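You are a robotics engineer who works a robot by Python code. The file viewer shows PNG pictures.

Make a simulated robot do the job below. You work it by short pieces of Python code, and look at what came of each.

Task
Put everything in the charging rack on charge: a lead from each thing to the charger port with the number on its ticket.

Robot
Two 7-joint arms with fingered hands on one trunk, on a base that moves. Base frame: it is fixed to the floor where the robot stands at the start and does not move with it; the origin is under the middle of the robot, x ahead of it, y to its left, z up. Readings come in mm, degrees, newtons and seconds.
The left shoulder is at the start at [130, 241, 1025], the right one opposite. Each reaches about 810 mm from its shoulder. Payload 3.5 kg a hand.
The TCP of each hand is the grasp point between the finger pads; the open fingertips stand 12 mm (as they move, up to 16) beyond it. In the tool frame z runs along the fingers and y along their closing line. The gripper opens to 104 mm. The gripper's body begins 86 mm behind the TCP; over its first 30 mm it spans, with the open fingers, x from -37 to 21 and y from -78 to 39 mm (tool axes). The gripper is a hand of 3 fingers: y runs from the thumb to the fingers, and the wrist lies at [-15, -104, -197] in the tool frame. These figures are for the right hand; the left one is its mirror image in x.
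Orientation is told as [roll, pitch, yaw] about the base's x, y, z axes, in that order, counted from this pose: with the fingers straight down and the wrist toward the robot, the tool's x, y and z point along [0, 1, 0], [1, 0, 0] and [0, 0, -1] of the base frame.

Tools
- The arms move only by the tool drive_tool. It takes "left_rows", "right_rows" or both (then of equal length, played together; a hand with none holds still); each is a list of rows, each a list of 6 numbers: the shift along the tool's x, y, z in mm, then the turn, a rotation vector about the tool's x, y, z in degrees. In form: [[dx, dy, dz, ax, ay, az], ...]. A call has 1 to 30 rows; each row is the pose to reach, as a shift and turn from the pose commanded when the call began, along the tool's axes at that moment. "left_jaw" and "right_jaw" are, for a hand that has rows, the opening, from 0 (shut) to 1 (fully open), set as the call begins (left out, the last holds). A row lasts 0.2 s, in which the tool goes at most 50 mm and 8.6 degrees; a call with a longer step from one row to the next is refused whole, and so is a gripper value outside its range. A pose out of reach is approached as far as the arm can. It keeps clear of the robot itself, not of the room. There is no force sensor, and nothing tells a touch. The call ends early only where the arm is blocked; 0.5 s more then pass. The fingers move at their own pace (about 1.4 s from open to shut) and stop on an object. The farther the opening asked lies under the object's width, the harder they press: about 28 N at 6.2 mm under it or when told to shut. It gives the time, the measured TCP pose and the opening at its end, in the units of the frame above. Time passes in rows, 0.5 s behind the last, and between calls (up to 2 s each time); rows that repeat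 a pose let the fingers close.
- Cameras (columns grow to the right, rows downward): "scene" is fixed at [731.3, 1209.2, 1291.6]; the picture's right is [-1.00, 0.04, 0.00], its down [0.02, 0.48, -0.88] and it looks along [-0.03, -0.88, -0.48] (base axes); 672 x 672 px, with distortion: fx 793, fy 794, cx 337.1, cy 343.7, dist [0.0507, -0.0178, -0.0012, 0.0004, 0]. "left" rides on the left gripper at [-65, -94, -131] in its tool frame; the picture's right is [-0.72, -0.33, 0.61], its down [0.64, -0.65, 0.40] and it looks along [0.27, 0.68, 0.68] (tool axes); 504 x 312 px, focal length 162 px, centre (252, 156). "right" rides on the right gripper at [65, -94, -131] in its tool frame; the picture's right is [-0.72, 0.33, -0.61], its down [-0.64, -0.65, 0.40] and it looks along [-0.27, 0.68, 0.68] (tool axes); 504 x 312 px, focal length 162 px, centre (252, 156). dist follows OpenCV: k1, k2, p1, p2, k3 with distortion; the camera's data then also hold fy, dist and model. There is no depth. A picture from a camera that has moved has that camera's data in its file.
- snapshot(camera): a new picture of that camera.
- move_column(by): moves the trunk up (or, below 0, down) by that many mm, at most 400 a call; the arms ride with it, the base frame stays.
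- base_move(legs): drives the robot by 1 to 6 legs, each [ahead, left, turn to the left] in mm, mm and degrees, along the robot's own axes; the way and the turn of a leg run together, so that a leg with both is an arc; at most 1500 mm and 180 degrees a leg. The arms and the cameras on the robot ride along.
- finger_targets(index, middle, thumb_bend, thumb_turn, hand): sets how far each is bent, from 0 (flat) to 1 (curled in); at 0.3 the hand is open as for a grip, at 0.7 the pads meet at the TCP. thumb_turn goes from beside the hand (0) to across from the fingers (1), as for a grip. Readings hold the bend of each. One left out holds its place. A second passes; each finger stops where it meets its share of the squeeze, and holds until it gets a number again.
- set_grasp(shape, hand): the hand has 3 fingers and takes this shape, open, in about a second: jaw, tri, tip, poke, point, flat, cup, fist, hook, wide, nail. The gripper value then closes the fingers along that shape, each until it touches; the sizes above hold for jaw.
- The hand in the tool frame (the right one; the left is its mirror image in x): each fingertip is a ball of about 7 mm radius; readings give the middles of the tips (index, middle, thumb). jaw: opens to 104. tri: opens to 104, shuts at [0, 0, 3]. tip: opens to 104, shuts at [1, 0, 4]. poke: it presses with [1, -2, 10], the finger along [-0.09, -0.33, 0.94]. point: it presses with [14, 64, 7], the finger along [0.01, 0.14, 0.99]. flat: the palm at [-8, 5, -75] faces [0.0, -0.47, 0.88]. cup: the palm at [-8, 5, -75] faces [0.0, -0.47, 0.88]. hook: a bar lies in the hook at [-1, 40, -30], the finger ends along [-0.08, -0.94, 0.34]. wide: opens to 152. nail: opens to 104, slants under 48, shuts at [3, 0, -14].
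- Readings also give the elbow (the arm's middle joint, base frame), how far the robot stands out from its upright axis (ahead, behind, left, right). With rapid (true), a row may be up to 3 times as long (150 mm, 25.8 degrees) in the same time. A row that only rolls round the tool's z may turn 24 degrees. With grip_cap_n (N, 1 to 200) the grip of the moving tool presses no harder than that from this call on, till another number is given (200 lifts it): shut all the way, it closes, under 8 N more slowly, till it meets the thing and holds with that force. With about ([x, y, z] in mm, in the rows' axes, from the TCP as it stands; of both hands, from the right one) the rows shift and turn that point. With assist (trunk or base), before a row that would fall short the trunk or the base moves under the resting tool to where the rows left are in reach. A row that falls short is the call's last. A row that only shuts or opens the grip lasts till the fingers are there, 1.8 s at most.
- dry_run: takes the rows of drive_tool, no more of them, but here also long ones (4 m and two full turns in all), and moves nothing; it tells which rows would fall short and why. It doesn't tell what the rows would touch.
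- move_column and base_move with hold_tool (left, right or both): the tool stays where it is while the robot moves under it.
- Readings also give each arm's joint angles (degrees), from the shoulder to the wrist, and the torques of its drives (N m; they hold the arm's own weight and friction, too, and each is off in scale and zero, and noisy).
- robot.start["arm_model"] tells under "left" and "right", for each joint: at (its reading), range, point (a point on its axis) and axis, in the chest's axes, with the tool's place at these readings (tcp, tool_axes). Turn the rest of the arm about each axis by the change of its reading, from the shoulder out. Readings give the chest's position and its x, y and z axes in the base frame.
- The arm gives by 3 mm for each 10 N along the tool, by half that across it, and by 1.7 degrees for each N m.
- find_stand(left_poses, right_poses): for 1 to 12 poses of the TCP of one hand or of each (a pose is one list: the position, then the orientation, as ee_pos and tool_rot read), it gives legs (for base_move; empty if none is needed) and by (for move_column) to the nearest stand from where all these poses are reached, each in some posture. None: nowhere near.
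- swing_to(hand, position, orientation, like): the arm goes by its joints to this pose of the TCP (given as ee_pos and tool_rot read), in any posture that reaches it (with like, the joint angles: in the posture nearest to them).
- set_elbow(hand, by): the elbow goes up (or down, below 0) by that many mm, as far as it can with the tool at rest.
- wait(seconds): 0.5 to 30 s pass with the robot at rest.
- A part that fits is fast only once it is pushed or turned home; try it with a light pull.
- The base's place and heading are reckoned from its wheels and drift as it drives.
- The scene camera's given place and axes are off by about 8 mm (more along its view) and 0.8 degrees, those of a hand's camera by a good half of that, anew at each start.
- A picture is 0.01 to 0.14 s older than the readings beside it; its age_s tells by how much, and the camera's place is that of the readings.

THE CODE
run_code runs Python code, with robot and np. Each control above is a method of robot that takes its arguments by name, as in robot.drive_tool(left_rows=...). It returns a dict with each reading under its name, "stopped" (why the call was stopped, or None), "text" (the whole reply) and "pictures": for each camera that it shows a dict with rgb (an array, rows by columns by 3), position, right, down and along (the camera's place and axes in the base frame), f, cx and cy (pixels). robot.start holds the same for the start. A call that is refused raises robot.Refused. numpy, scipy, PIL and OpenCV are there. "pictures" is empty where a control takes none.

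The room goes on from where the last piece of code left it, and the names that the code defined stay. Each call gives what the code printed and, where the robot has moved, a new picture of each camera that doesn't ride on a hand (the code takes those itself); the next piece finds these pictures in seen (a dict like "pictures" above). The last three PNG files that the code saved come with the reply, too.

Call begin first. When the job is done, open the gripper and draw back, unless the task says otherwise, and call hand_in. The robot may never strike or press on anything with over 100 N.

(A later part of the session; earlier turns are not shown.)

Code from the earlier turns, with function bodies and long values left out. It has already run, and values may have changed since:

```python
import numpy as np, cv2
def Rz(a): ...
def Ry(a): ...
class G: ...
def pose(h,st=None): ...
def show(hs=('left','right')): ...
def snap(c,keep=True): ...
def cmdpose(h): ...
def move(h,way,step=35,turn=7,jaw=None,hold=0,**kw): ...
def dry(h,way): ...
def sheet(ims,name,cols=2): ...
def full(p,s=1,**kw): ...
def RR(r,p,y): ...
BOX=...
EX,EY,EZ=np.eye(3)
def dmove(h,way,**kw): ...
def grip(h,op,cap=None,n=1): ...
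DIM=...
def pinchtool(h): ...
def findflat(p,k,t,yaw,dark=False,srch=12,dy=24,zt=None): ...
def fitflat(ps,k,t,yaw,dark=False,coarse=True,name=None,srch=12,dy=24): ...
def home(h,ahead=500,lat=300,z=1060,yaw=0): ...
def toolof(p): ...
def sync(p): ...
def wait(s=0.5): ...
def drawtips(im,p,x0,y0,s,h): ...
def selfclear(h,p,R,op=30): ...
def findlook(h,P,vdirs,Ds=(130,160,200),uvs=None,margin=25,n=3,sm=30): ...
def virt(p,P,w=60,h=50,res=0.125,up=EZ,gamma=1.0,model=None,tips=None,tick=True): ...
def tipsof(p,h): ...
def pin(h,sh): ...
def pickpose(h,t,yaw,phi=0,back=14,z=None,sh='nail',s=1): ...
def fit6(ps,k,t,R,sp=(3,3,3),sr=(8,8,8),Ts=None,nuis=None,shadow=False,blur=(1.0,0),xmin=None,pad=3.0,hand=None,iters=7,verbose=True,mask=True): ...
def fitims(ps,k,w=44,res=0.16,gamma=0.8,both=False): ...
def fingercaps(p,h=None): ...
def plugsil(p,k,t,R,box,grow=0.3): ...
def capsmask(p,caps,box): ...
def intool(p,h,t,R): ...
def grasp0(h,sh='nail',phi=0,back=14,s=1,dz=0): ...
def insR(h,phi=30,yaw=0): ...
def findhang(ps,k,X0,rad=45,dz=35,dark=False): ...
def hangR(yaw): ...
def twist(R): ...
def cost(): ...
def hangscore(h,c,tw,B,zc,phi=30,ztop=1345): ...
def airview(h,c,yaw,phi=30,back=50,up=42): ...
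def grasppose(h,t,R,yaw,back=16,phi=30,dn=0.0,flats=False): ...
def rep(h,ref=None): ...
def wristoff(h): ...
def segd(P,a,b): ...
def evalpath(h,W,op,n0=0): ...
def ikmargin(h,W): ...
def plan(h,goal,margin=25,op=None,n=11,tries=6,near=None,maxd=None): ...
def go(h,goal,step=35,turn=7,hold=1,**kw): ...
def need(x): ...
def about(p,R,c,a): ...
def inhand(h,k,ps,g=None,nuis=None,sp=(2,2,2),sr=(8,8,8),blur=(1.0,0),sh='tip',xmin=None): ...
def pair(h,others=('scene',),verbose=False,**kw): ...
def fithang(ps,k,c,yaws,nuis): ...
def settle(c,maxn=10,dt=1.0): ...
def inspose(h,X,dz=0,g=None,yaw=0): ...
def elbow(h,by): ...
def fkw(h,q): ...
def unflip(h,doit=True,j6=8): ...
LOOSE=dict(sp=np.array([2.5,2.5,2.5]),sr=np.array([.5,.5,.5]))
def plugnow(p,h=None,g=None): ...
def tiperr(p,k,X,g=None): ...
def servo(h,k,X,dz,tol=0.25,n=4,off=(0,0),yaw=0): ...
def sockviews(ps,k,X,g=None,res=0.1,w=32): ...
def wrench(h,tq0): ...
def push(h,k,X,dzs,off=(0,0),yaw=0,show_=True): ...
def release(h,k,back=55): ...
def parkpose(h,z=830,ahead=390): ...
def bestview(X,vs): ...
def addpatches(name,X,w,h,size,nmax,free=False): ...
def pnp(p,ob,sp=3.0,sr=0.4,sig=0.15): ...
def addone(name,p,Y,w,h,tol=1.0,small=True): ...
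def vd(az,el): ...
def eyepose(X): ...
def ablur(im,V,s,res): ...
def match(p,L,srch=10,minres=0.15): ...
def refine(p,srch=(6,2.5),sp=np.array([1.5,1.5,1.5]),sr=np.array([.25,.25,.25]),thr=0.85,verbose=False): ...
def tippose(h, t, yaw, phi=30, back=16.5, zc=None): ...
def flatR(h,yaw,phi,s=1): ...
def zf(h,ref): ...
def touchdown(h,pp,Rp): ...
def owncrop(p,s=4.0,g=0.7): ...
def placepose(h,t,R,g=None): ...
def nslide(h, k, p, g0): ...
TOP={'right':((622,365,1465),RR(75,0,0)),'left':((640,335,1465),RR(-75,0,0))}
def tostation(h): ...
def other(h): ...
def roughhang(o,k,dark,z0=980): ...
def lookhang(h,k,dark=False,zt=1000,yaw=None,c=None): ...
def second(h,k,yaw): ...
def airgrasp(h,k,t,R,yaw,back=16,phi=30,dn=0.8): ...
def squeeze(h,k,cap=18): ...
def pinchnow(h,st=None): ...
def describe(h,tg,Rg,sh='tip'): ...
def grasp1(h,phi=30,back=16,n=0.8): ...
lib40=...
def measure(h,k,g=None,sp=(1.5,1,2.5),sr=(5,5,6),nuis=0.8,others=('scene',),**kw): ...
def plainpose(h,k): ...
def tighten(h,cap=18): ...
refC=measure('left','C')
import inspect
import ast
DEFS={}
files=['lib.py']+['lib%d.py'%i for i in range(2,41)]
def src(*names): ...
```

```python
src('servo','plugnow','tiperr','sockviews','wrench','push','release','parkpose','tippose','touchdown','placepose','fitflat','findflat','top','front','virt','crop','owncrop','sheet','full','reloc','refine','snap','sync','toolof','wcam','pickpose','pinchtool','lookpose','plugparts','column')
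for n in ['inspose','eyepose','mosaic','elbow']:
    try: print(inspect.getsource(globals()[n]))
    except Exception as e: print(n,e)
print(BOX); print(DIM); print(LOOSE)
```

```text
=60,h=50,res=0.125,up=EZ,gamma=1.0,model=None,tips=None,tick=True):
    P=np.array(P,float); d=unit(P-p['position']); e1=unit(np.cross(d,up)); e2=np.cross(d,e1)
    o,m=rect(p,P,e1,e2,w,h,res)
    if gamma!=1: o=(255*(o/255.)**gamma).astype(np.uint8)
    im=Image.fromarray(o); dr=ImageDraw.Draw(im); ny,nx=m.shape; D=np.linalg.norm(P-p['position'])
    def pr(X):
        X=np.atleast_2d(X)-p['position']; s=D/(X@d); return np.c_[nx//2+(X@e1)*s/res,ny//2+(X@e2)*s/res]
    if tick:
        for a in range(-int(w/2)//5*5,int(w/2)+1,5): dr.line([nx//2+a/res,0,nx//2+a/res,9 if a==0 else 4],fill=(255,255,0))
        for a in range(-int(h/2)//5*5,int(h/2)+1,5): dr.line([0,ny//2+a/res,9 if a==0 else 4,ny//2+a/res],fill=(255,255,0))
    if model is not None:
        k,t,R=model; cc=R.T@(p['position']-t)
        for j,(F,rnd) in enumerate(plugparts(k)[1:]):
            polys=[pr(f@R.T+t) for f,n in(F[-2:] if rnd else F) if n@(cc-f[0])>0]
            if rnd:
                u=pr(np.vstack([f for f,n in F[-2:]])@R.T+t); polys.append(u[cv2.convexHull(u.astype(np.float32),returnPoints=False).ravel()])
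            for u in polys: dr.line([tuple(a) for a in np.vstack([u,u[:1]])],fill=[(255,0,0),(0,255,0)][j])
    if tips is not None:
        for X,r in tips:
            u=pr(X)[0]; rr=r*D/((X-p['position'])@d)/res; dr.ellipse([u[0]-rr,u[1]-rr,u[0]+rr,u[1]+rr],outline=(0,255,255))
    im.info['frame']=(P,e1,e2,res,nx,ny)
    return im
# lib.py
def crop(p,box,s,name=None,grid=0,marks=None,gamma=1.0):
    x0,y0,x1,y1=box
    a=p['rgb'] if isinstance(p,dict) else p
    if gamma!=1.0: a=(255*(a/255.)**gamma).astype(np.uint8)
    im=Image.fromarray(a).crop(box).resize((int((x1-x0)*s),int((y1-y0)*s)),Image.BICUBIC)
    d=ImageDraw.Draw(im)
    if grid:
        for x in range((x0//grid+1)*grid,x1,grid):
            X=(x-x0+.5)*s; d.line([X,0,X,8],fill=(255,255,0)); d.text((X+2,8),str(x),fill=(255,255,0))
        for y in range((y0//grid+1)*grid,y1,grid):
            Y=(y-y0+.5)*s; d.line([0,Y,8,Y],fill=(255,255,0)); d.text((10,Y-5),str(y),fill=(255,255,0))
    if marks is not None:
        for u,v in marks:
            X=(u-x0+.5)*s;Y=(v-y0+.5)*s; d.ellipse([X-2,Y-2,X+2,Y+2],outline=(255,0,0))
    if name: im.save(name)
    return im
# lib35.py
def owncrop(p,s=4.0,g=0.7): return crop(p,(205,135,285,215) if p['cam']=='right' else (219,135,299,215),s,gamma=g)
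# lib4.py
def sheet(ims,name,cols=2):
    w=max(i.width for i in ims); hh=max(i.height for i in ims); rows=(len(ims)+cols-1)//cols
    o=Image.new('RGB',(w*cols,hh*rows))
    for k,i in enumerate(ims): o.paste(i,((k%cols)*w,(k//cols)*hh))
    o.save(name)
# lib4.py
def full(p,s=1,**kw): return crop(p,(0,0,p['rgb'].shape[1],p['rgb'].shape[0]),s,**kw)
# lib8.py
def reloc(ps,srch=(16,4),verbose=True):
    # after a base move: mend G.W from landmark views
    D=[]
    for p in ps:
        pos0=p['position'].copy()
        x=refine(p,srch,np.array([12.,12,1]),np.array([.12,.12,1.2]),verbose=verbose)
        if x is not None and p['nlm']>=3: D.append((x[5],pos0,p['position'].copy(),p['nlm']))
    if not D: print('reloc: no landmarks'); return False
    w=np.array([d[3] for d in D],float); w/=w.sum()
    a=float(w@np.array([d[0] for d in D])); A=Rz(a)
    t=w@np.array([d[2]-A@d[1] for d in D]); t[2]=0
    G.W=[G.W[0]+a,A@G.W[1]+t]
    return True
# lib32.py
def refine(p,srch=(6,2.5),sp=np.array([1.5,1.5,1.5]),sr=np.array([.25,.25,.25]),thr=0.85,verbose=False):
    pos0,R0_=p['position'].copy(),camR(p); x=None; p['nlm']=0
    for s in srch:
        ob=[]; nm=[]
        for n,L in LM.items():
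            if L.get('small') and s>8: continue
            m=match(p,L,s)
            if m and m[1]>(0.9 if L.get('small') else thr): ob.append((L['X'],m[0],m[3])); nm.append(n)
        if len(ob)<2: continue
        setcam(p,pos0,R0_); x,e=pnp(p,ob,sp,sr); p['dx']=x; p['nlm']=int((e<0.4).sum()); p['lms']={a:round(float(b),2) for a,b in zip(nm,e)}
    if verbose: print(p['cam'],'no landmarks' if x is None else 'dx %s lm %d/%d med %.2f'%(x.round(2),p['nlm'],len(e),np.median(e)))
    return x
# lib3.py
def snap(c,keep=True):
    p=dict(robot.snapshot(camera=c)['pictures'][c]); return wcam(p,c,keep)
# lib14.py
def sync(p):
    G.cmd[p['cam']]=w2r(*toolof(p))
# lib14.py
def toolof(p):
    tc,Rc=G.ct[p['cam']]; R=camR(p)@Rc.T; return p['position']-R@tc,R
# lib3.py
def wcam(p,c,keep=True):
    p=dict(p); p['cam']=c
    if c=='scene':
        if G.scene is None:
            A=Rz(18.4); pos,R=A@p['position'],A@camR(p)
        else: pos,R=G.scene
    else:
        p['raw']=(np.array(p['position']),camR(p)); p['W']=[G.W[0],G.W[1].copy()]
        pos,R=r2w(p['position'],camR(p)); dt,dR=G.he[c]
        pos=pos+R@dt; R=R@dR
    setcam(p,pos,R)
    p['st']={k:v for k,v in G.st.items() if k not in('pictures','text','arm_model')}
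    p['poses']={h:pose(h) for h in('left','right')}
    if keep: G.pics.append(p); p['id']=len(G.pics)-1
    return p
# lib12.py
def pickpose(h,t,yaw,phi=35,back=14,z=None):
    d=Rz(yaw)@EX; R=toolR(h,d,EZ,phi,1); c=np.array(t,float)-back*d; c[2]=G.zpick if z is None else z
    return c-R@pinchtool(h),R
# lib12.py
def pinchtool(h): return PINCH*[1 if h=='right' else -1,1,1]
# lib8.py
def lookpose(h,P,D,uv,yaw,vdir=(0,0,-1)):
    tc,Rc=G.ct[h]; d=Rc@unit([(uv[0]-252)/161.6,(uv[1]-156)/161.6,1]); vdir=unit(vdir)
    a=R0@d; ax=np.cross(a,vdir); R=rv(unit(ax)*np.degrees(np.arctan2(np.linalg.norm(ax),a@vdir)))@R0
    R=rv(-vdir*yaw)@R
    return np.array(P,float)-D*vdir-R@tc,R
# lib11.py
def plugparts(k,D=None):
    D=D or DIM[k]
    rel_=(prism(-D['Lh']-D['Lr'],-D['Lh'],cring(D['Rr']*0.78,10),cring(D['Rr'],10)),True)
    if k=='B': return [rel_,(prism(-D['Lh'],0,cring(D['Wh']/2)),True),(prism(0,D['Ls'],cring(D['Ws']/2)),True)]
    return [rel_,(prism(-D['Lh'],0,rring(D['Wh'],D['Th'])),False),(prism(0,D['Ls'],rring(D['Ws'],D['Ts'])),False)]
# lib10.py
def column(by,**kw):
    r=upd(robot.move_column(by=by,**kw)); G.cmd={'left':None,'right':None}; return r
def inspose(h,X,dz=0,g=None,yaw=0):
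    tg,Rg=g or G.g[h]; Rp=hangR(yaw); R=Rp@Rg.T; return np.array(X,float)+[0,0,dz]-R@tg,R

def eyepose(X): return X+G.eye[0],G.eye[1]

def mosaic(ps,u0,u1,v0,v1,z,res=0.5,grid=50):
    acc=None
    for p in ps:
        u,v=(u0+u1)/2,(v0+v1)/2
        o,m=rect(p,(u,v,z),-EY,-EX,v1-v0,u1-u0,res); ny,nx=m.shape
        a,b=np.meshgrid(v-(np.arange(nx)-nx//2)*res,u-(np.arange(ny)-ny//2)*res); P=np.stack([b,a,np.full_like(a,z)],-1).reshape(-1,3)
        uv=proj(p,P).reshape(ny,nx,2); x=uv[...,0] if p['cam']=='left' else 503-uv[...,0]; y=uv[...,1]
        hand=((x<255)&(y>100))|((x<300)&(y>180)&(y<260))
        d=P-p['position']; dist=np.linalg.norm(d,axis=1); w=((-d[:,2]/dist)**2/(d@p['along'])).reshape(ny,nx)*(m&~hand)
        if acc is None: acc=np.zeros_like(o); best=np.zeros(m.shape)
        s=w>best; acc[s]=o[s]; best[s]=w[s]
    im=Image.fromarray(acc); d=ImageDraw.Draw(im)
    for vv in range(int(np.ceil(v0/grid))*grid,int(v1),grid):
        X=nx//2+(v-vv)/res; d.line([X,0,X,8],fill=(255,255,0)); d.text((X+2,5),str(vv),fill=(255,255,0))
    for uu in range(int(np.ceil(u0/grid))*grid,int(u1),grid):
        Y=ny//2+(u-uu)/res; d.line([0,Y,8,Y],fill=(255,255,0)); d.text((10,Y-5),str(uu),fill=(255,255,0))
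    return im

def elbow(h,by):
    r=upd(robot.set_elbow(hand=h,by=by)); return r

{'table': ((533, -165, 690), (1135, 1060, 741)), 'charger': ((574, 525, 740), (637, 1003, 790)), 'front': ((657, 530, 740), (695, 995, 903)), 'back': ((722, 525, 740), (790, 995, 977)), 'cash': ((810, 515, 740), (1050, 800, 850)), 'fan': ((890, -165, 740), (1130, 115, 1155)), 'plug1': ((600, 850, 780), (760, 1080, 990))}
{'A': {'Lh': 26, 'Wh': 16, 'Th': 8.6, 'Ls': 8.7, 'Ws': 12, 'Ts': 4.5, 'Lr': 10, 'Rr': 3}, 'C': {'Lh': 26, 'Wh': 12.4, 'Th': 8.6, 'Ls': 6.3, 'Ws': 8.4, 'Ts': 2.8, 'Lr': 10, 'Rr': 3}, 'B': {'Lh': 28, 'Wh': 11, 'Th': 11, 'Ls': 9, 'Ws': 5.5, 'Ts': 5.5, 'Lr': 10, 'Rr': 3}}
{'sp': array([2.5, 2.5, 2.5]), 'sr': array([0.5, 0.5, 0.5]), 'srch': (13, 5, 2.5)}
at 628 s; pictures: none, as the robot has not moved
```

```python
src('servo','plugnow','tiperr','sockviews','wrench','push','release','parkpose','tippose','touchdown','placepose','fitflat','plan','evalpath','ikmargin','clear','top','front','zf')
S=snap('scene'); full(S,1.4).save('a.png'); show()
```

```text
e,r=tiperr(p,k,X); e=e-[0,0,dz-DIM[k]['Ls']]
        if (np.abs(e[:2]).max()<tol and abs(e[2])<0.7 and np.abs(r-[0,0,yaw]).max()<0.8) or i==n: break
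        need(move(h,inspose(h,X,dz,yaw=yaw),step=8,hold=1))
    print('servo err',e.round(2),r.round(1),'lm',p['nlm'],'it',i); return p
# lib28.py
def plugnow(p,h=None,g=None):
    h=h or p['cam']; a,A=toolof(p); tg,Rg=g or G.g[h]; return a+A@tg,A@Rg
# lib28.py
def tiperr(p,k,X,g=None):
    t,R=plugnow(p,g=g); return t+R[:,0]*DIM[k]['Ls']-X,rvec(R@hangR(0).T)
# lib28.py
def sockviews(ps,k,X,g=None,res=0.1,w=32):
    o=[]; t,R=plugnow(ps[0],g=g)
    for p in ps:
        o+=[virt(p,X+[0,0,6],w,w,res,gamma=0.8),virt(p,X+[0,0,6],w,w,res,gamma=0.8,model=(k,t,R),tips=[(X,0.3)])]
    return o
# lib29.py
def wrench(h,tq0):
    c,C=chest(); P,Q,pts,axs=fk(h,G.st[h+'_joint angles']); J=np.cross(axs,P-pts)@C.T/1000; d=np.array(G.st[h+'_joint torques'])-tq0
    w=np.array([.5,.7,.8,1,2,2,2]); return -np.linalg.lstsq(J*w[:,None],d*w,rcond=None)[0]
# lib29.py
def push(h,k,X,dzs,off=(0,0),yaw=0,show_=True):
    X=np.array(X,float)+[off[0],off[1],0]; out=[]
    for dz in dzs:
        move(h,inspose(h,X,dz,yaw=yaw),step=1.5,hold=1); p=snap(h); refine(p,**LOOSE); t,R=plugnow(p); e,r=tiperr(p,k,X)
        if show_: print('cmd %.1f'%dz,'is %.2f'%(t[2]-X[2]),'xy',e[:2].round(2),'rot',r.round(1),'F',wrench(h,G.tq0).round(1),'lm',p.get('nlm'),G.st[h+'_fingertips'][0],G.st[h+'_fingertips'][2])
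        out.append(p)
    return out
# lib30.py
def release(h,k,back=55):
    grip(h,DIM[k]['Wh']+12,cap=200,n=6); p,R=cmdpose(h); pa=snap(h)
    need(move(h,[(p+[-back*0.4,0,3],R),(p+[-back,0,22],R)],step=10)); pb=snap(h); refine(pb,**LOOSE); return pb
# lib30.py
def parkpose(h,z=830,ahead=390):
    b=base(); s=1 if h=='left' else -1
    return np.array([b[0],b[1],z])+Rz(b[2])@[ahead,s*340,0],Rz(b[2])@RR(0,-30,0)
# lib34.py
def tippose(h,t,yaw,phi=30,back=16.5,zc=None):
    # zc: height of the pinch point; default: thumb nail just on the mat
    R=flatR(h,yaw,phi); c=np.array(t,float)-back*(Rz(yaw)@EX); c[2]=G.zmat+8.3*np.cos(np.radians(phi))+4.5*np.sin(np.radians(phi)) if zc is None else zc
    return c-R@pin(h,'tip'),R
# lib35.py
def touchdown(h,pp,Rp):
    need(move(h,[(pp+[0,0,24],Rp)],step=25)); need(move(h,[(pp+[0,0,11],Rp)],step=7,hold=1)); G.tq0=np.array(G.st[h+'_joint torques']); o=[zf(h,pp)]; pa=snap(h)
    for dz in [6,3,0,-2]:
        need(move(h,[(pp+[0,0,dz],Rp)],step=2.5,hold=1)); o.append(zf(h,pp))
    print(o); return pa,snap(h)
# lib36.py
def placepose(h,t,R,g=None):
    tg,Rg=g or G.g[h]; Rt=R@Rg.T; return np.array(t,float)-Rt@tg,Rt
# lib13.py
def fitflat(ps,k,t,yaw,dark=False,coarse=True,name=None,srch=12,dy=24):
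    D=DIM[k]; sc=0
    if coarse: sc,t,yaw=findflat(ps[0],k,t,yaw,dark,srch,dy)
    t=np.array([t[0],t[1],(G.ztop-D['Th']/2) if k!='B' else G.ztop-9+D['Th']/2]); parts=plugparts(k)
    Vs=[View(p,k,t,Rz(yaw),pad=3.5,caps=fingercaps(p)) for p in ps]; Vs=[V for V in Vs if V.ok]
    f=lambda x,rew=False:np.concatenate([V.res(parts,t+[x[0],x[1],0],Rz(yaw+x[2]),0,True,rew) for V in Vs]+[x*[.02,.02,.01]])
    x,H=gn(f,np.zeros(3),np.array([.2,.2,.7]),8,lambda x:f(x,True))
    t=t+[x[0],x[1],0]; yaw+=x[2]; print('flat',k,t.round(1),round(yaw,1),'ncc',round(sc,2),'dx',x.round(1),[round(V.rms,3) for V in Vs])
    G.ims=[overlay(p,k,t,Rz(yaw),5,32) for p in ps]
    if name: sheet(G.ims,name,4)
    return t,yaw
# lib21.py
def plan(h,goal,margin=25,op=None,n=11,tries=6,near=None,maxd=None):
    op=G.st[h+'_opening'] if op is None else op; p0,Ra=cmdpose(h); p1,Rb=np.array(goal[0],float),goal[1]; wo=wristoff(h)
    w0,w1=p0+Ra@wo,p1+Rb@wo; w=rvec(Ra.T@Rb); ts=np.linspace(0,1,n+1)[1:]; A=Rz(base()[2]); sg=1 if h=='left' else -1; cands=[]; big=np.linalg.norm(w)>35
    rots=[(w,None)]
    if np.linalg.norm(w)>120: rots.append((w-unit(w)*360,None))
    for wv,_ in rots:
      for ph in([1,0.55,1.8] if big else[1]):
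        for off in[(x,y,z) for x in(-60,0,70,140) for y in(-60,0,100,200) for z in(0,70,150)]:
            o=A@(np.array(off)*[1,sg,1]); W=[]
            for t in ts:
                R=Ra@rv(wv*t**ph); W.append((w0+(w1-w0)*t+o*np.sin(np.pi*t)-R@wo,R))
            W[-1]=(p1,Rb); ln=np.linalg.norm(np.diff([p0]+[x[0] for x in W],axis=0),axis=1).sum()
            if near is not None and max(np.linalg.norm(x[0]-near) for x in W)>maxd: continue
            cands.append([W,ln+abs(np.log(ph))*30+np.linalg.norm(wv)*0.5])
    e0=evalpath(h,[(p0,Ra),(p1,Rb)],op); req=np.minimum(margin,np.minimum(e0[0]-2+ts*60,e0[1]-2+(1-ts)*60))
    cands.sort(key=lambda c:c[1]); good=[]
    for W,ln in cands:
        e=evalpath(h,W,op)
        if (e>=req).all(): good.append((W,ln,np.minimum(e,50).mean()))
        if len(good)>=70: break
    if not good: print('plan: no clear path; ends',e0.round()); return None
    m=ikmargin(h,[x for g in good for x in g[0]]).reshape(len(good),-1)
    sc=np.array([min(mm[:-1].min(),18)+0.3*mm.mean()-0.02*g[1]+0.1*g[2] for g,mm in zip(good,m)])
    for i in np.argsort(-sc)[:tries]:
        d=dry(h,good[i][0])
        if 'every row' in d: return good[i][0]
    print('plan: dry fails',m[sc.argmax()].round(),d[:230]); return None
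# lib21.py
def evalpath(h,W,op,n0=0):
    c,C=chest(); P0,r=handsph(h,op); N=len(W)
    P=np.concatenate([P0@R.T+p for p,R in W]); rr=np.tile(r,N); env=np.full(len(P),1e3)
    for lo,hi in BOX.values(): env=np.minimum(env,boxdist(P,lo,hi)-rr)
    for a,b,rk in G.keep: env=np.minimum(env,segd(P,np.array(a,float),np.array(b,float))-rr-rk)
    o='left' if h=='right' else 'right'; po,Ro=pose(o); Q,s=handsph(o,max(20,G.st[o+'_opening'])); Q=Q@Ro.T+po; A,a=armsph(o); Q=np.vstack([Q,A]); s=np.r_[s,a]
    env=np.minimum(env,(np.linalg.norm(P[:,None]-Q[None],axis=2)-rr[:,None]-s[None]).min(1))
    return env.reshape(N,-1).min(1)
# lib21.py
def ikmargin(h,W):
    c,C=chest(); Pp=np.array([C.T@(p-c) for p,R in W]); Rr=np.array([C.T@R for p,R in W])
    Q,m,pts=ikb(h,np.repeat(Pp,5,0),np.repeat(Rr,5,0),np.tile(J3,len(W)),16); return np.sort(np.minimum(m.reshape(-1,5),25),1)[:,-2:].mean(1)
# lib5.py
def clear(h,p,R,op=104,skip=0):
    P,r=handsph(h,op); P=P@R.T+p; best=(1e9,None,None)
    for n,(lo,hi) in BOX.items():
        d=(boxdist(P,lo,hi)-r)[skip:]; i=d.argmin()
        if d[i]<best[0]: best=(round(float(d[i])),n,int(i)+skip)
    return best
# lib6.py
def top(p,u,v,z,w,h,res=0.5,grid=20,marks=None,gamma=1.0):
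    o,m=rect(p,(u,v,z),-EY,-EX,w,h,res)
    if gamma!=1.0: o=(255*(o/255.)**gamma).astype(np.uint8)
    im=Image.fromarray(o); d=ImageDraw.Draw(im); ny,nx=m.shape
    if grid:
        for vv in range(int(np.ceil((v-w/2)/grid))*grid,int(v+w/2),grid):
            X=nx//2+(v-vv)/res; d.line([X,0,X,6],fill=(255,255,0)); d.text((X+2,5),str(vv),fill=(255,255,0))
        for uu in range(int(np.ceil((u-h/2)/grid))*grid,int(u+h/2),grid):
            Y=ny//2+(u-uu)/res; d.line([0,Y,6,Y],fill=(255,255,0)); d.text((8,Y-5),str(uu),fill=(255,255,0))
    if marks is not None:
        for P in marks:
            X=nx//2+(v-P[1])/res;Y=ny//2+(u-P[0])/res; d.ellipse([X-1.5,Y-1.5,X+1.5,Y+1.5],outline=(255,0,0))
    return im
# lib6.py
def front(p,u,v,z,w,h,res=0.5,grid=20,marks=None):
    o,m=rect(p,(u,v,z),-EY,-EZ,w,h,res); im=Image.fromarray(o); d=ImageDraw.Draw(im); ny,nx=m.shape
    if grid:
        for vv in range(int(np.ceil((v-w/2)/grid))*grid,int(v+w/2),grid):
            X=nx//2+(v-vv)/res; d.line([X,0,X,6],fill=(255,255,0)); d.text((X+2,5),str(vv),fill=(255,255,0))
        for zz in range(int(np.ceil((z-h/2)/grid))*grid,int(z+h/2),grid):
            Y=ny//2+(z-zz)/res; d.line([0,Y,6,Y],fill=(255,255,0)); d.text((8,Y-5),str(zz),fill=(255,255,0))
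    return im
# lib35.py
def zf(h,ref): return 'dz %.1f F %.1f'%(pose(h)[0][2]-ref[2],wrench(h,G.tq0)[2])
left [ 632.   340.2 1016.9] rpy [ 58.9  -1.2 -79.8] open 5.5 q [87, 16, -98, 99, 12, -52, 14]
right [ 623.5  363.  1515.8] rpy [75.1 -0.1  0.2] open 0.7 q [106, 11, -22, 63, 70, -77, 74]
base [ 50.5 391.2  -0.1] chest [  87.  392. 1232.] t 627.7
at 628 s; pictures: a.png
```

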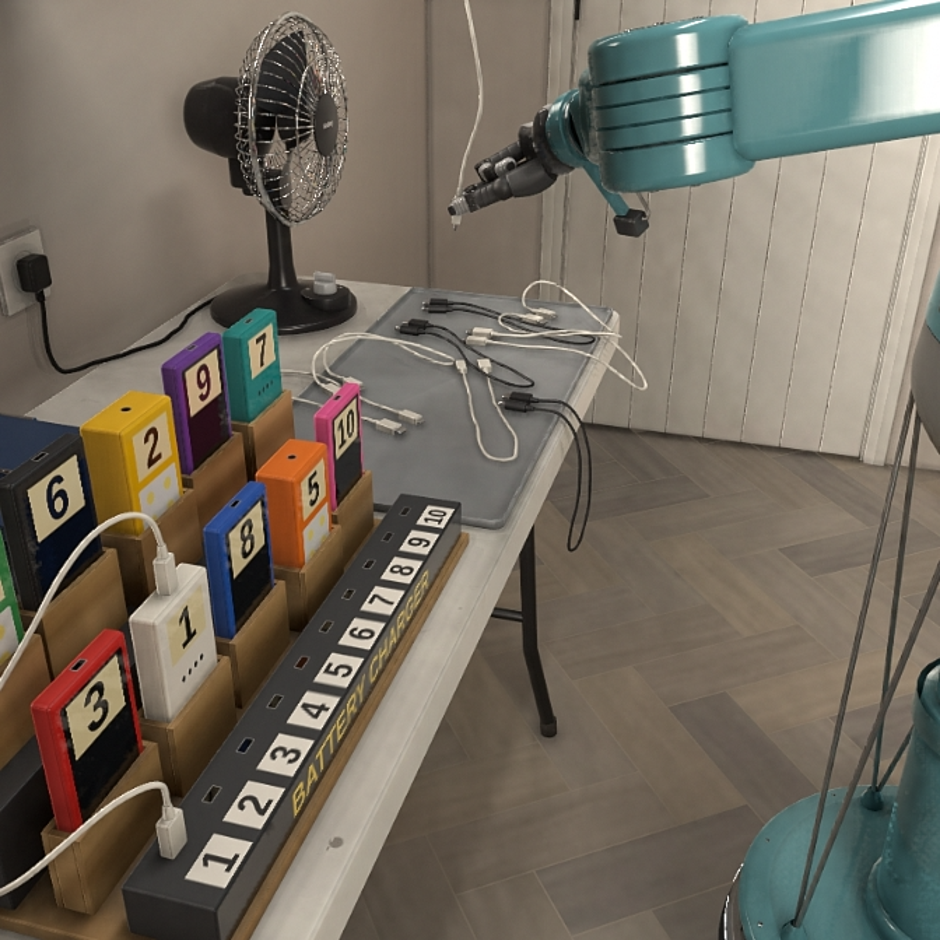

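```python
G.keep=[]
ims=[]
need(move('right',[(np.array([640,320,1440.]),Rz(8)@RR(62,0,0))],step=25))
need(go('right',((660,200,1290),Rz(30)@RR(25,0,0)),step=30)); ims.append(full(snap('scene')))
need(go('left',((640,470,1110),Ry(-25)@flatR('left',-140,30)),step=30)); ims.append(full(snap('scene')))
rep('left');rep('right'); show(); sheet(ims,'a.png',2)
```

```text
left  op 5.5 [-1.0, 8.5, 3.6] [-0.5, -12.0, 3.0]
right  op 0.7 [0.9, 7.2, 5.3] [1.2, -11.3, 2.7]
left [ 642.2  469.6 1109.8] rpy [-10.5 -15.7 -53. ] open 5.5 q [96, 36, -82, 78, 111, -48, -16]
right [ 657.6  199.3 1290.5] rpy [24.8 -0.1 29.7] open 0.7 q [105, 20, -32, 39, 75, -100, -1]
base [ 50.5 391.2  -0.1] chest [  87.  391. 1233.] t 634.8
at 635 s; pictures: scene, a.png
```

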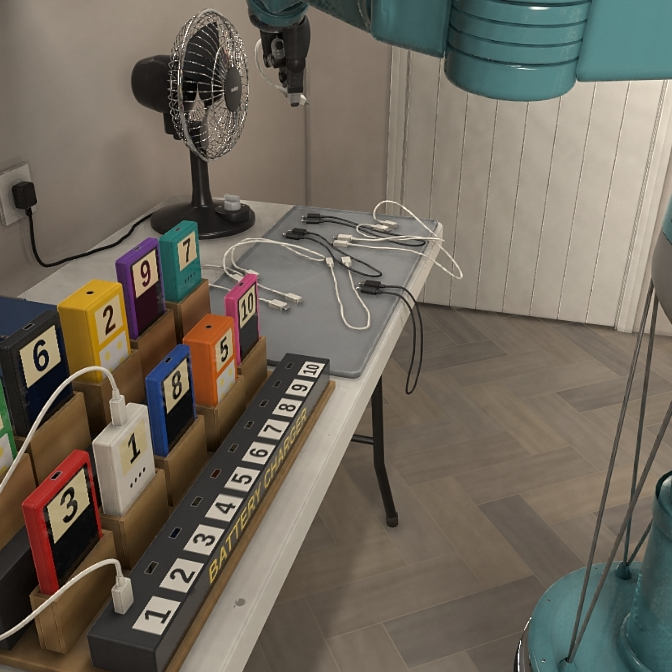

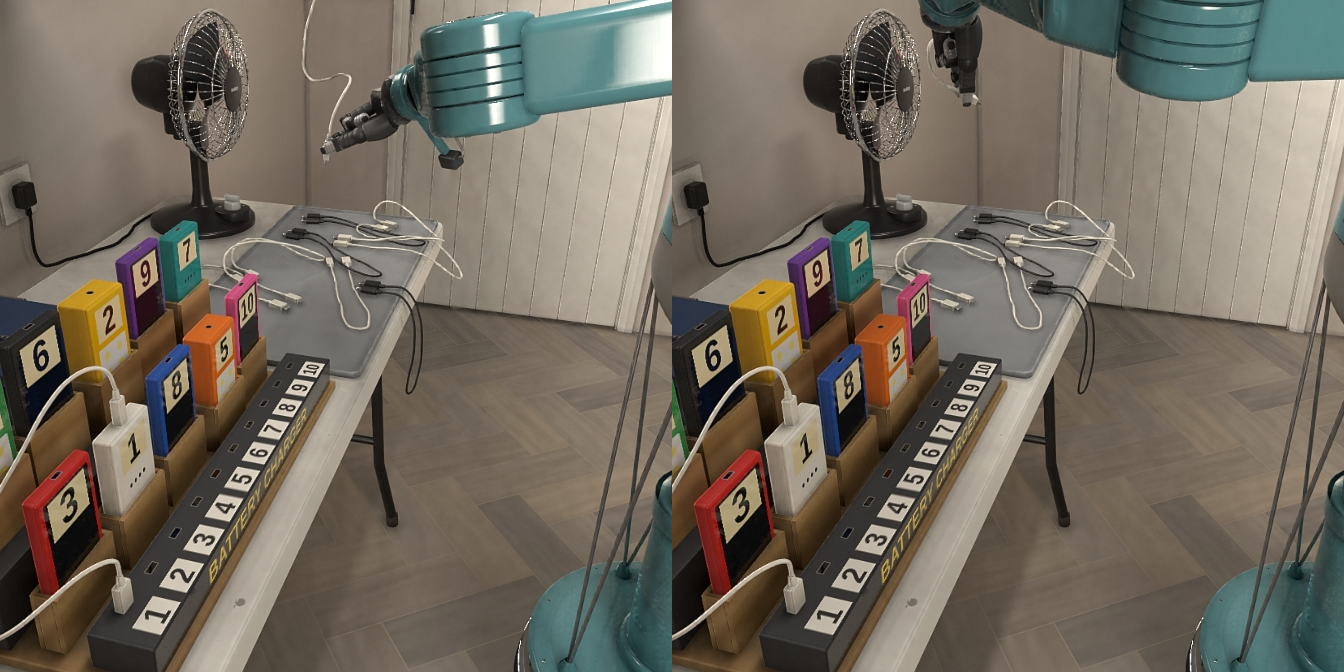

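```python
ims=[]
need(go('right',((610,215,1100),Ry(-25)@flatR('right',165,0)),step=30)); ims+=[full(snap('left'),1.3),full(snap('right'),1.3)]
need(go('left',((640,400,1300),Rz(-30)@RR(-25,0,0)),step=30))
need(go('left',TOP['left'],step=30)); ims+=[full(snap('left'),1.3),full(snap('right'),1.3)]
rep('left');rep('right'); show(); sheet(ims,'a.png',2)
```

```text
left  op 4.0 [-1.0, 8.5, 3.6] [0.2, -13.5, 2.2]
right  op 0.7 [0.9, 7.2, 5.3] [1.2, -11.3, 2.7]
left [ 642.8  336.7 1465.3] rpy [-75.1  -0.1  -0.4] open 4.0 q [126, 20, -85, 66, 112, -36, 79]
right [ 608.3  212.7 1099.5] rpy [-24.4  -6.2  76.2] open 0.7 q [63, 39, -33, 102, 73, -78, -40]
base [ 50.5 391.2  -0.1] chest [  88.  391. 1233.] t 643.3
at 643 s; pictures: scene, a.png
```

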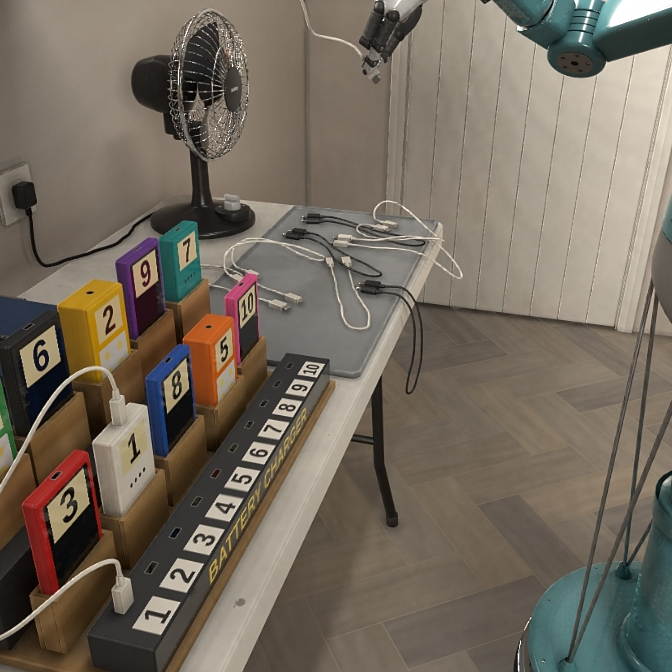

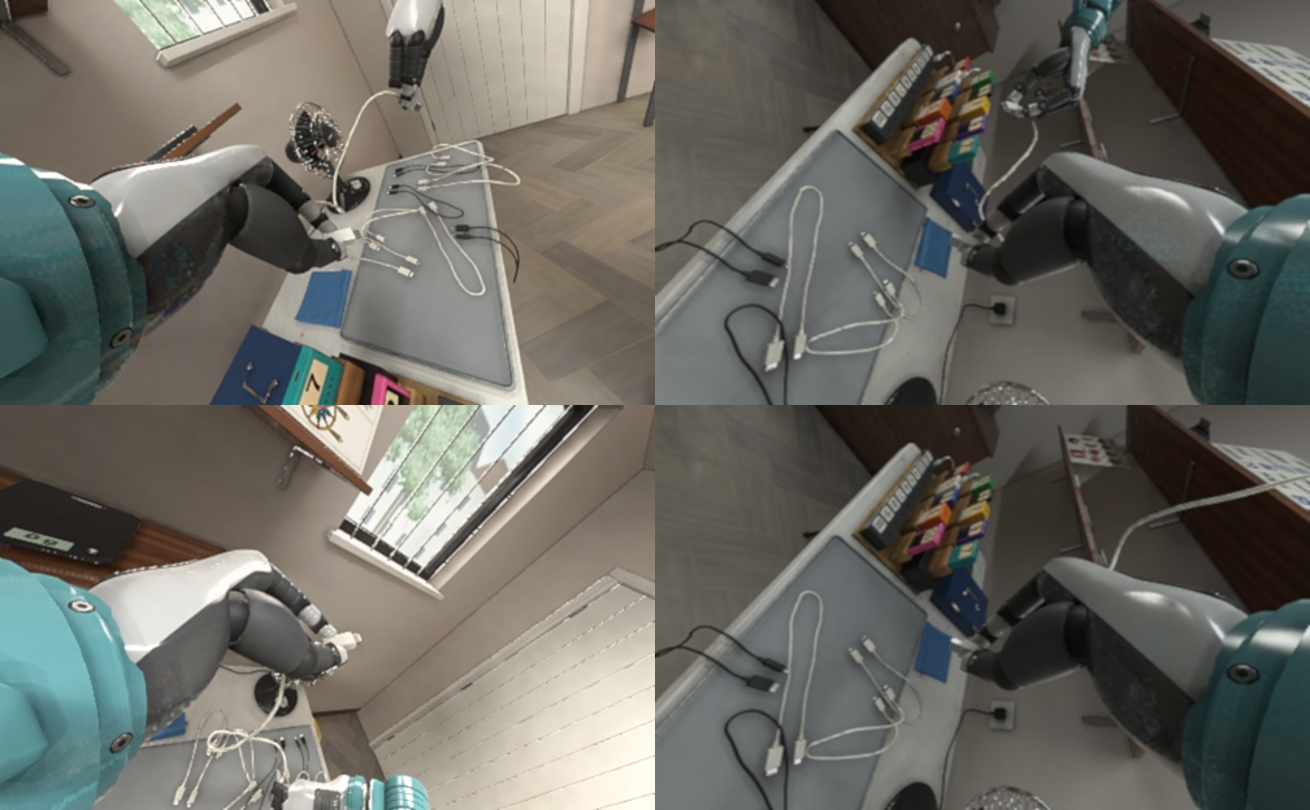

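```python
need(go('right',((635,345,1030),insR('right',30,0)),step=30))
need(dmove('left',((642,335,1510),TOP['left'][1]),step=15,hold=1))
P=snap('right'); Lp=snap('left'); S=snap('scene')
sheet([full(P,1.3),full(Lp,1.3),owncrop(P),owncrop(Lp)],'a.png',2); rep('left');rep('right'); show()
```

```text
left  op 4.8 [-1.0, 8.5, 3.6] [-1.6, -13.2, 3.4]
right  op 0.7 [0.9, 7.2, 5.3] [-0.4, -11.0, 3.2]
left [ 643.1  334.9 1510.4] rpy [-75.1  -0.3  -0.5] open 4.8 q [128, 14, -80, 52, 115, -44, 73]
right [ 636.7  343.8 1030.1] rpy [-60.1  -0.2  90.1] open 0.7 q [50, 27, -48, 108, 34, -50, -51]
base [ 50.5 391.2  -0.1] chest [  88.  391. 1233.] t 648.1
at 649 s; pictures: scene, a.png
```

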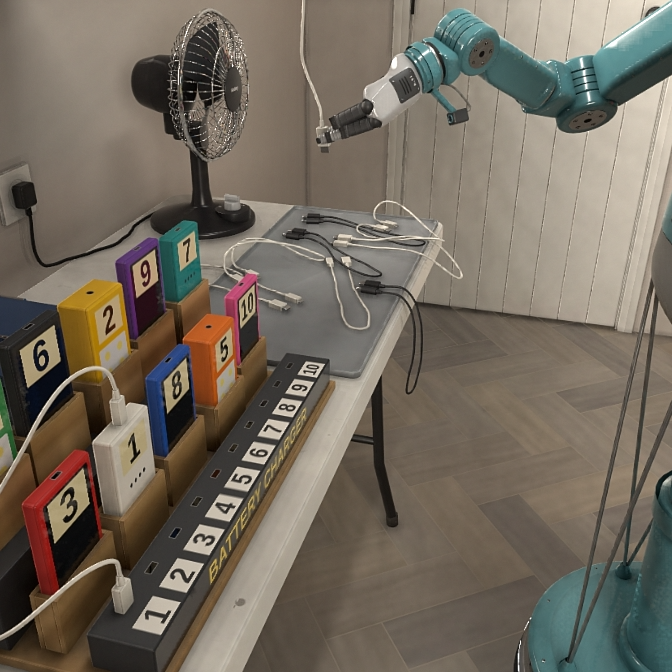

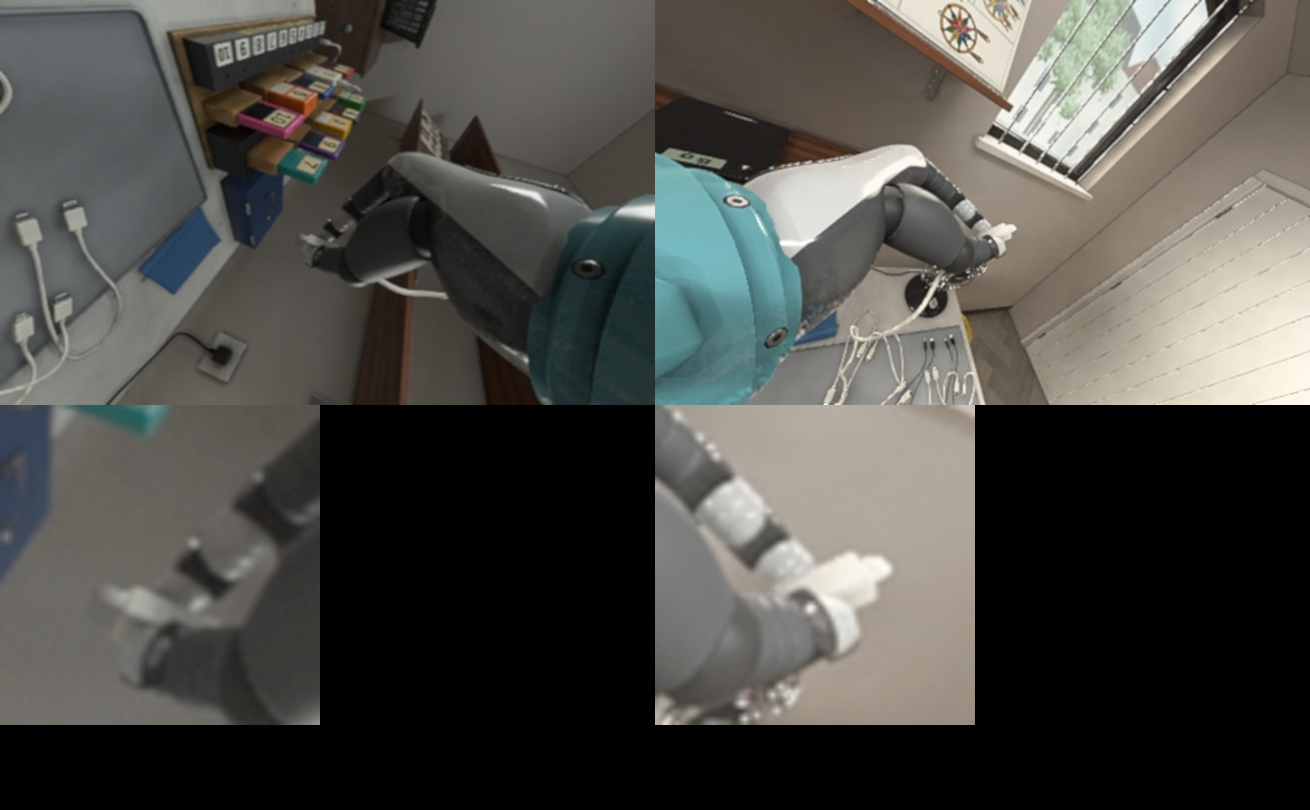

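```python
g0=G.g['left']; describe('left',*g0)
g=inhand('left','C',[Lp],g0,sp=(1.5,1,2.5),sr=(6,6,6),blur=(1.5,0.7,0))
r0=refC[0] if isinstance(refC,list) else refC
ims=[owncrop(r0,4.4),owncrop(Lp,4.4)]+fitims([Lp],'C',both=True,res=0.125)
sheet(ims,'a.png',4)
```

```text
left pinch(back,w,n) [16.4  0.3  1.8] rot(tw,pitch,yaw) [ 1.3  4.2 -2.4] tip [-19.3  -3.3  19.2]
fit C dx [ 1.2  0.7  3.5 -4.3 -1.3  3.5] sd [0.51 0.82 1.24 3.67 4.3  3.42] [0.053]
left pinch(back,w,n) [17.6  0.8 -1.4] rot(tw,pitch,yaw) [-3.   3.   1.2] tip [-22.3  -2.3  16.8]
at 649 s; pictures: a.png
```

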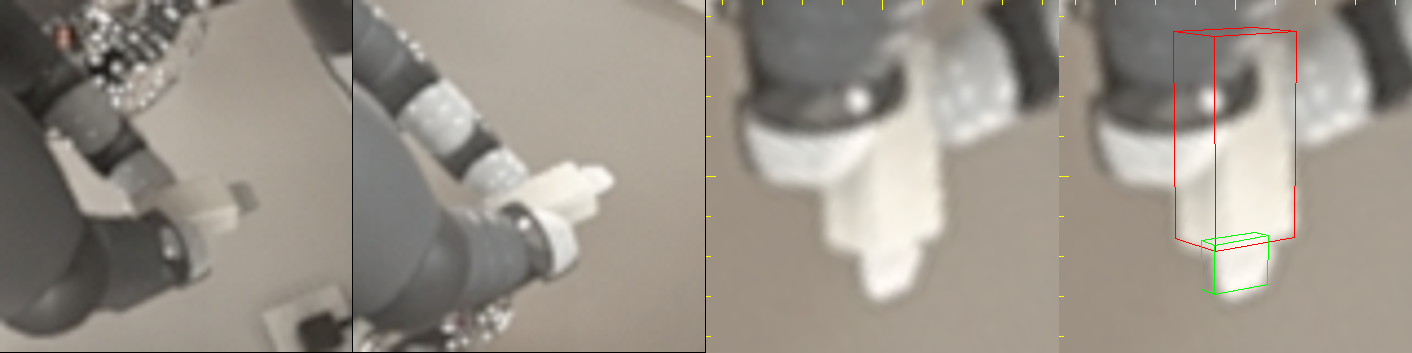

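```python
ps=[Lp]
for i in range(3):
    wait(2); p=snap('left'); ps.append(p); rep('left'); g=nslide('left','C',p,g)
sheet([owncrop(p,4.2,1.2) for p in ps],'a.png',4)
print(G.st['left_finger bends'] if 'left_finger bends' in G.st else [k for k in G.st if k.startswith('left')])
```

```text
left  op 3.7 [-1.1, 9.3, 5.1] [-0.1, -12.2, 3.2]
left pinch(back,w,n) [17.4  1.4  1.9] rot(tw,pitch,yaw) [-3.   3.2  0.4] tip [-20.3  -2.5  19.5]
left  op 3.7 [-1.1, 9.3, 5.1] [-0.1, -12.2, 3.2]
left pinch(back,w,n) [17.3  1.2  1.9] rot(tw,pitch,yaw) [-3.   3.4 -0.3] tip [-20.1  -2.6  19.5]
left  op 3.7 [-1.1, 9.3, 5.1] [-0.1, -12.2, 3.2]
left pinch(back,w,n) [17.2  1.   1.9] rot(tw,pitch,yaw) [-2.9  3.5 -0.9] tip [-20.   -2.7  19.5]
['left_ee_pos', 'left_tool_rot', 'left_opening', 'left_shape', 'left_bend', 'left_fingertips', 'left_joint angles', 'left_joint torques', 'left_elbow']
at 655 s; pictures: scene, a.png
```

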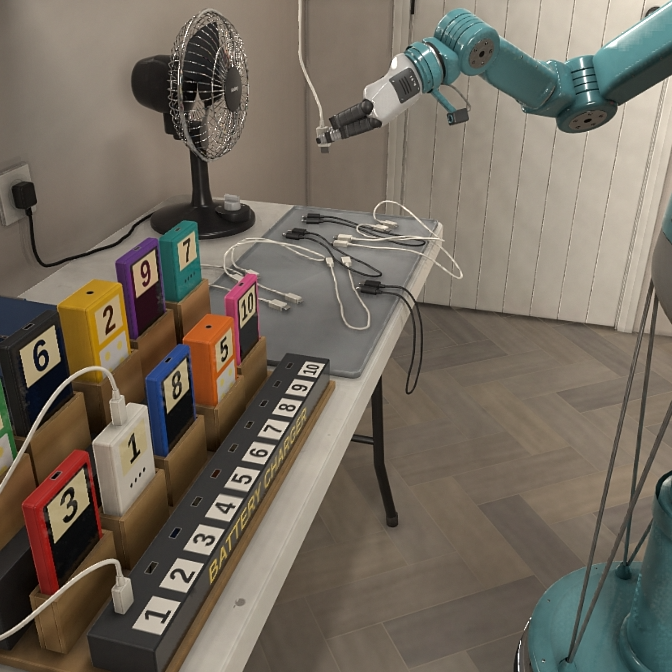

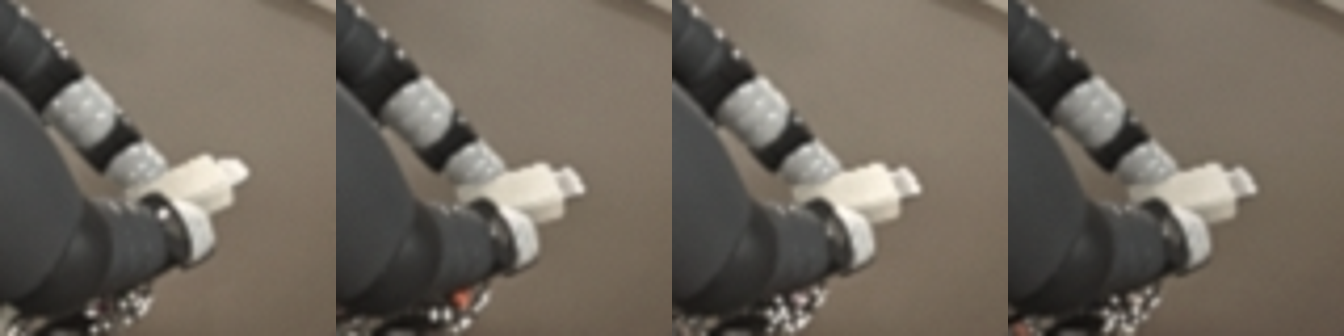

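```python
g=inhand('left','C',[ps[-1]],g0,sp=(1.5,1,2.5),sr=(6,8,6),blur=(1.5,0.7,0)); ims0=fitims([ps[-1]],'C',both=True,res=0.2)
grip('right',30,cap=200,n=5); p,R=cmdpose('right')
need(move('right',[(p+[-30,0,5],R),(p+[-75,0,35],R)],step=15)); wait(3); rep('left')
t,R,tw=lookhang('right','A')
sheet(ims0+G.ims,'a.png',6); show()
```

```text
fit C dx [ 0.4  0.1  0.5 -1.  -0.2 -1.1] sd [0.49 0.82 1.29 3.85 5.27 3.35] [0.056]
left pinch(back,w,n) [16.9  0.8  1.3] rot(tw,pitch,yaw) [ 0.2  4.  -3.4] tip [-19.9  -3.4  19. ]
left  op 4.5 [-1.2, 7.6, 4.3] [0.1, -12.7, 3.1]
hang [659.3 310.1 984.1] [0.94]
settled after 2
right dx [-0.72  1.84 -0.45  0.1  -0.21 -0.19] lm 9/9 med 0.15
hang [ 638.3  378.5 1003.2] [0.93 0.87]
[(7.2, -72), (8.1, -24), (8.2, 53), (8.2, 55)]
t [638.4 380.9 991.6] axis [ 0.08  0.28 -0.96] twist -71.6 sd [0.7 1.4 0.8 1.2 1.9 0.7] nuis [-0. -0.]
twist -72
left [ 643.3  335.1 1510.1] rpy [-75.1  -0.2  -0.3] open 4.3 q [128, 14, -80, 53, 115, -44, 73]
right [ 574.2  350.  1049.9] rpy [-60.1  -0.3  90.2] open 27.6 q [46, 29, -47, 124, 28, -60, -43]
base [ 50.5 391.2  -0.1] chest [  88.  391. 1233.] t 667.3
at 667 s; pictures: scene, a.png
```

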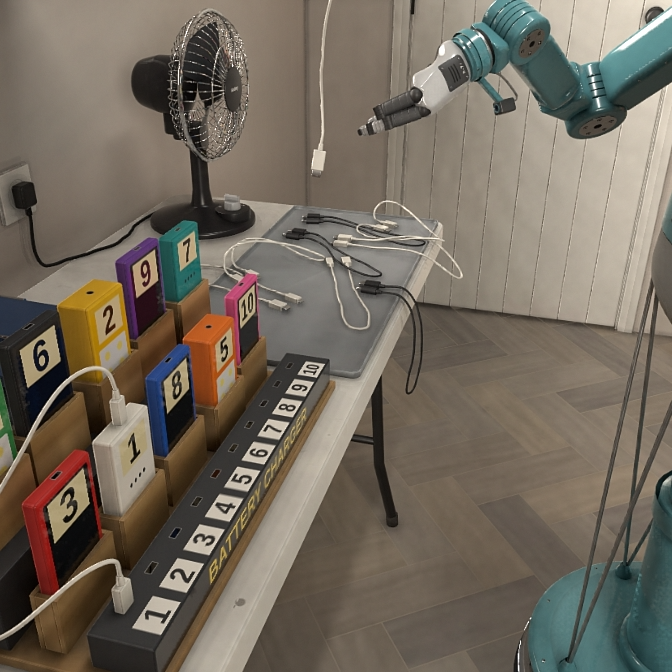

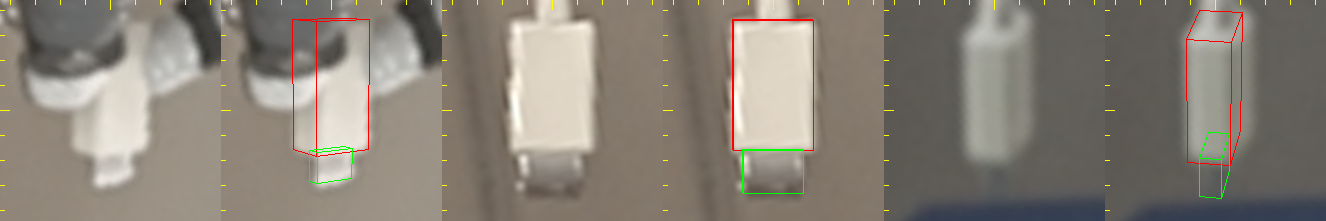

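```python
s='''
def retwist(h,k,yaw,yaw2):
    t,R=G.hang
    pg,Rg,n=grasppose(h,t,R,yaw,back=15,phi=30,dn=0.5,flats=True); c=t-R[:,0]*15
    way=[(pg+n*42,Rg),(pg,Rg)]; R2=insR(h,30,yaw2); p2=c-R2@pin(h,'tip')+[0,0,4]
    d=dry(h,way+[(p2,R2)])
    if 'every row' not in d: print(d[:200]); need(False)
    need(move(h,way[:1],step=20)); need(move(h,way[1:],step=12,hold=1))
    grip(h,0,cap=4,n=8); rep(h); p1=snap(h)
    need(move(h,[(p2,R2)],step=10,turn=5,hold=3)); p2_=snap(h)
    grip(h,30,cap=200,n=5); n2=-Rz(yaw2)@EX
    need(move(h,[(p2+n2*30+[0,0,5],R2),(p2+n2*70+[0,0,40],R2)],step=15))
    G.ims=[owncrop(p1,2.75),owncrop(p2_,2.75)]; return c
'''
open('lib41.py','w').write(s); exec(s)
t,R=second('right','A',18); i1=G.ims
c=retwist('right','A',18,55); i2=G.ims
wait(2); t,R,tw=lookhang('right','A',c=c+[0,0,-3]); rep('left')
sheet(i1+i2+G.ims,'a.png',5)
```

```text
fit A dx [-0.4 -0.6 -0.6  0.6 -0.3 -0.2 -0.6 -0.5 -0.2  0.5] sd [0.72 1.19 0.69 1.18 1.22 0.65] [0.089, 0.06, 0.075]
t [639.2 380.5 991.9] axis [ 0.08  0.28 -0.96] twist -72
right  op 3.9 [1.6, 9.8, 4.1] [-0.2, -10.4, 3.3]
settled after 2
right dx [-1.46  0.38 -0.79  0.21 -0.24 -0.26] lm 11/11 med 0.11
hang [ 636.9  375.2 1003.3] [0.94 0.87]
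[(5.6, -67), (7.5, -27), (7.7, 55), (5.8, 94)]
t [637.4 378.5 991.3] axis [ 0.08  0.29 -0.96] twist -67.5 sd [0.7 1.4 0.6 2.  1.6 0.8] nuis [0.1 0. ]
twist -67
left  op 4.0 [-0.9, 8.4, 5.4] [0.0, -12.3, 2.9]
at 689 s; pictures: scene, a.png
```

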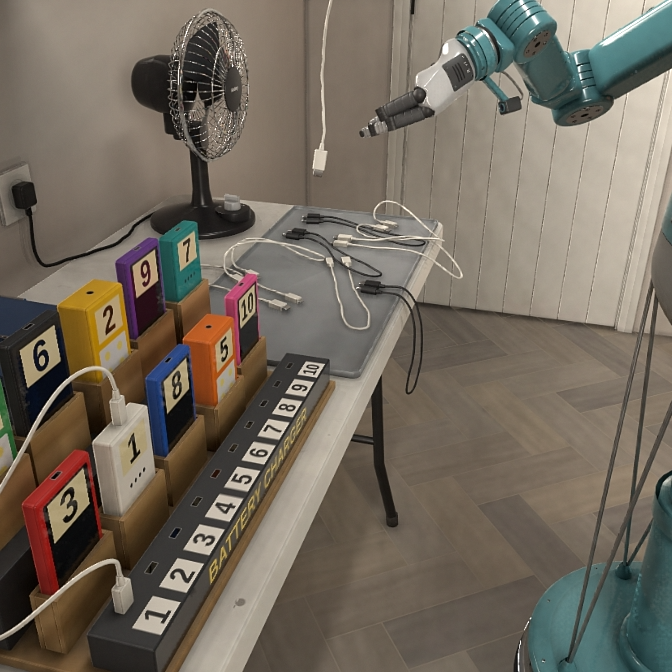

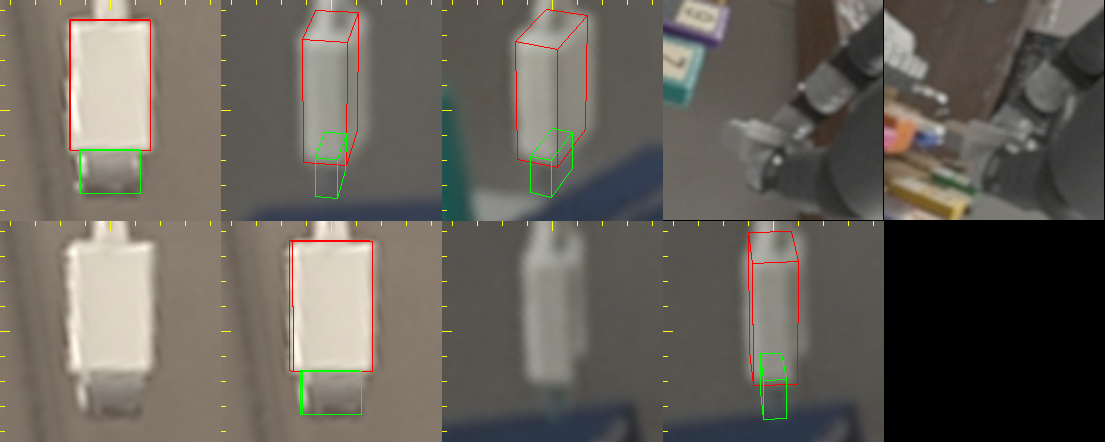

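```python
p,R=cmdpose('left')
for y in (-100,-80,-60,-40,-20,0,20,35,50,65):
    for dp in ([0,0,0],):
        print(y,ikmargin('left',[(p+dp,Rz(y)@R)]).round(1),dry('left',[(p+dp,Rz(y/2)@R),(p+dp,Rz(y)@R)])[:60])
```

```text
-100 [-99.] left hand would fall short: row 1, 2 (row 1: the arm is stre
-80 [-99.] left hand would fall short: row 1, 2 (row 1: the arm is stre
-60 [-99.] left hand would fall short: row 1, 2 (row 1: the arm is stre
-40 [-99.] left hand would fall short: row 1, 2 (row 1: the arm is stre
-20 [-99.] left hand would fall short: row 2 (row 2: the arm is stretch
0 [25.] every row is in reach
20 [25.] every row is in reach
35 [25.] every row is in reach
50 [21.7] every row is in reach
65 [10.5] every row is in reach
at 689 s; pictures: scene
```

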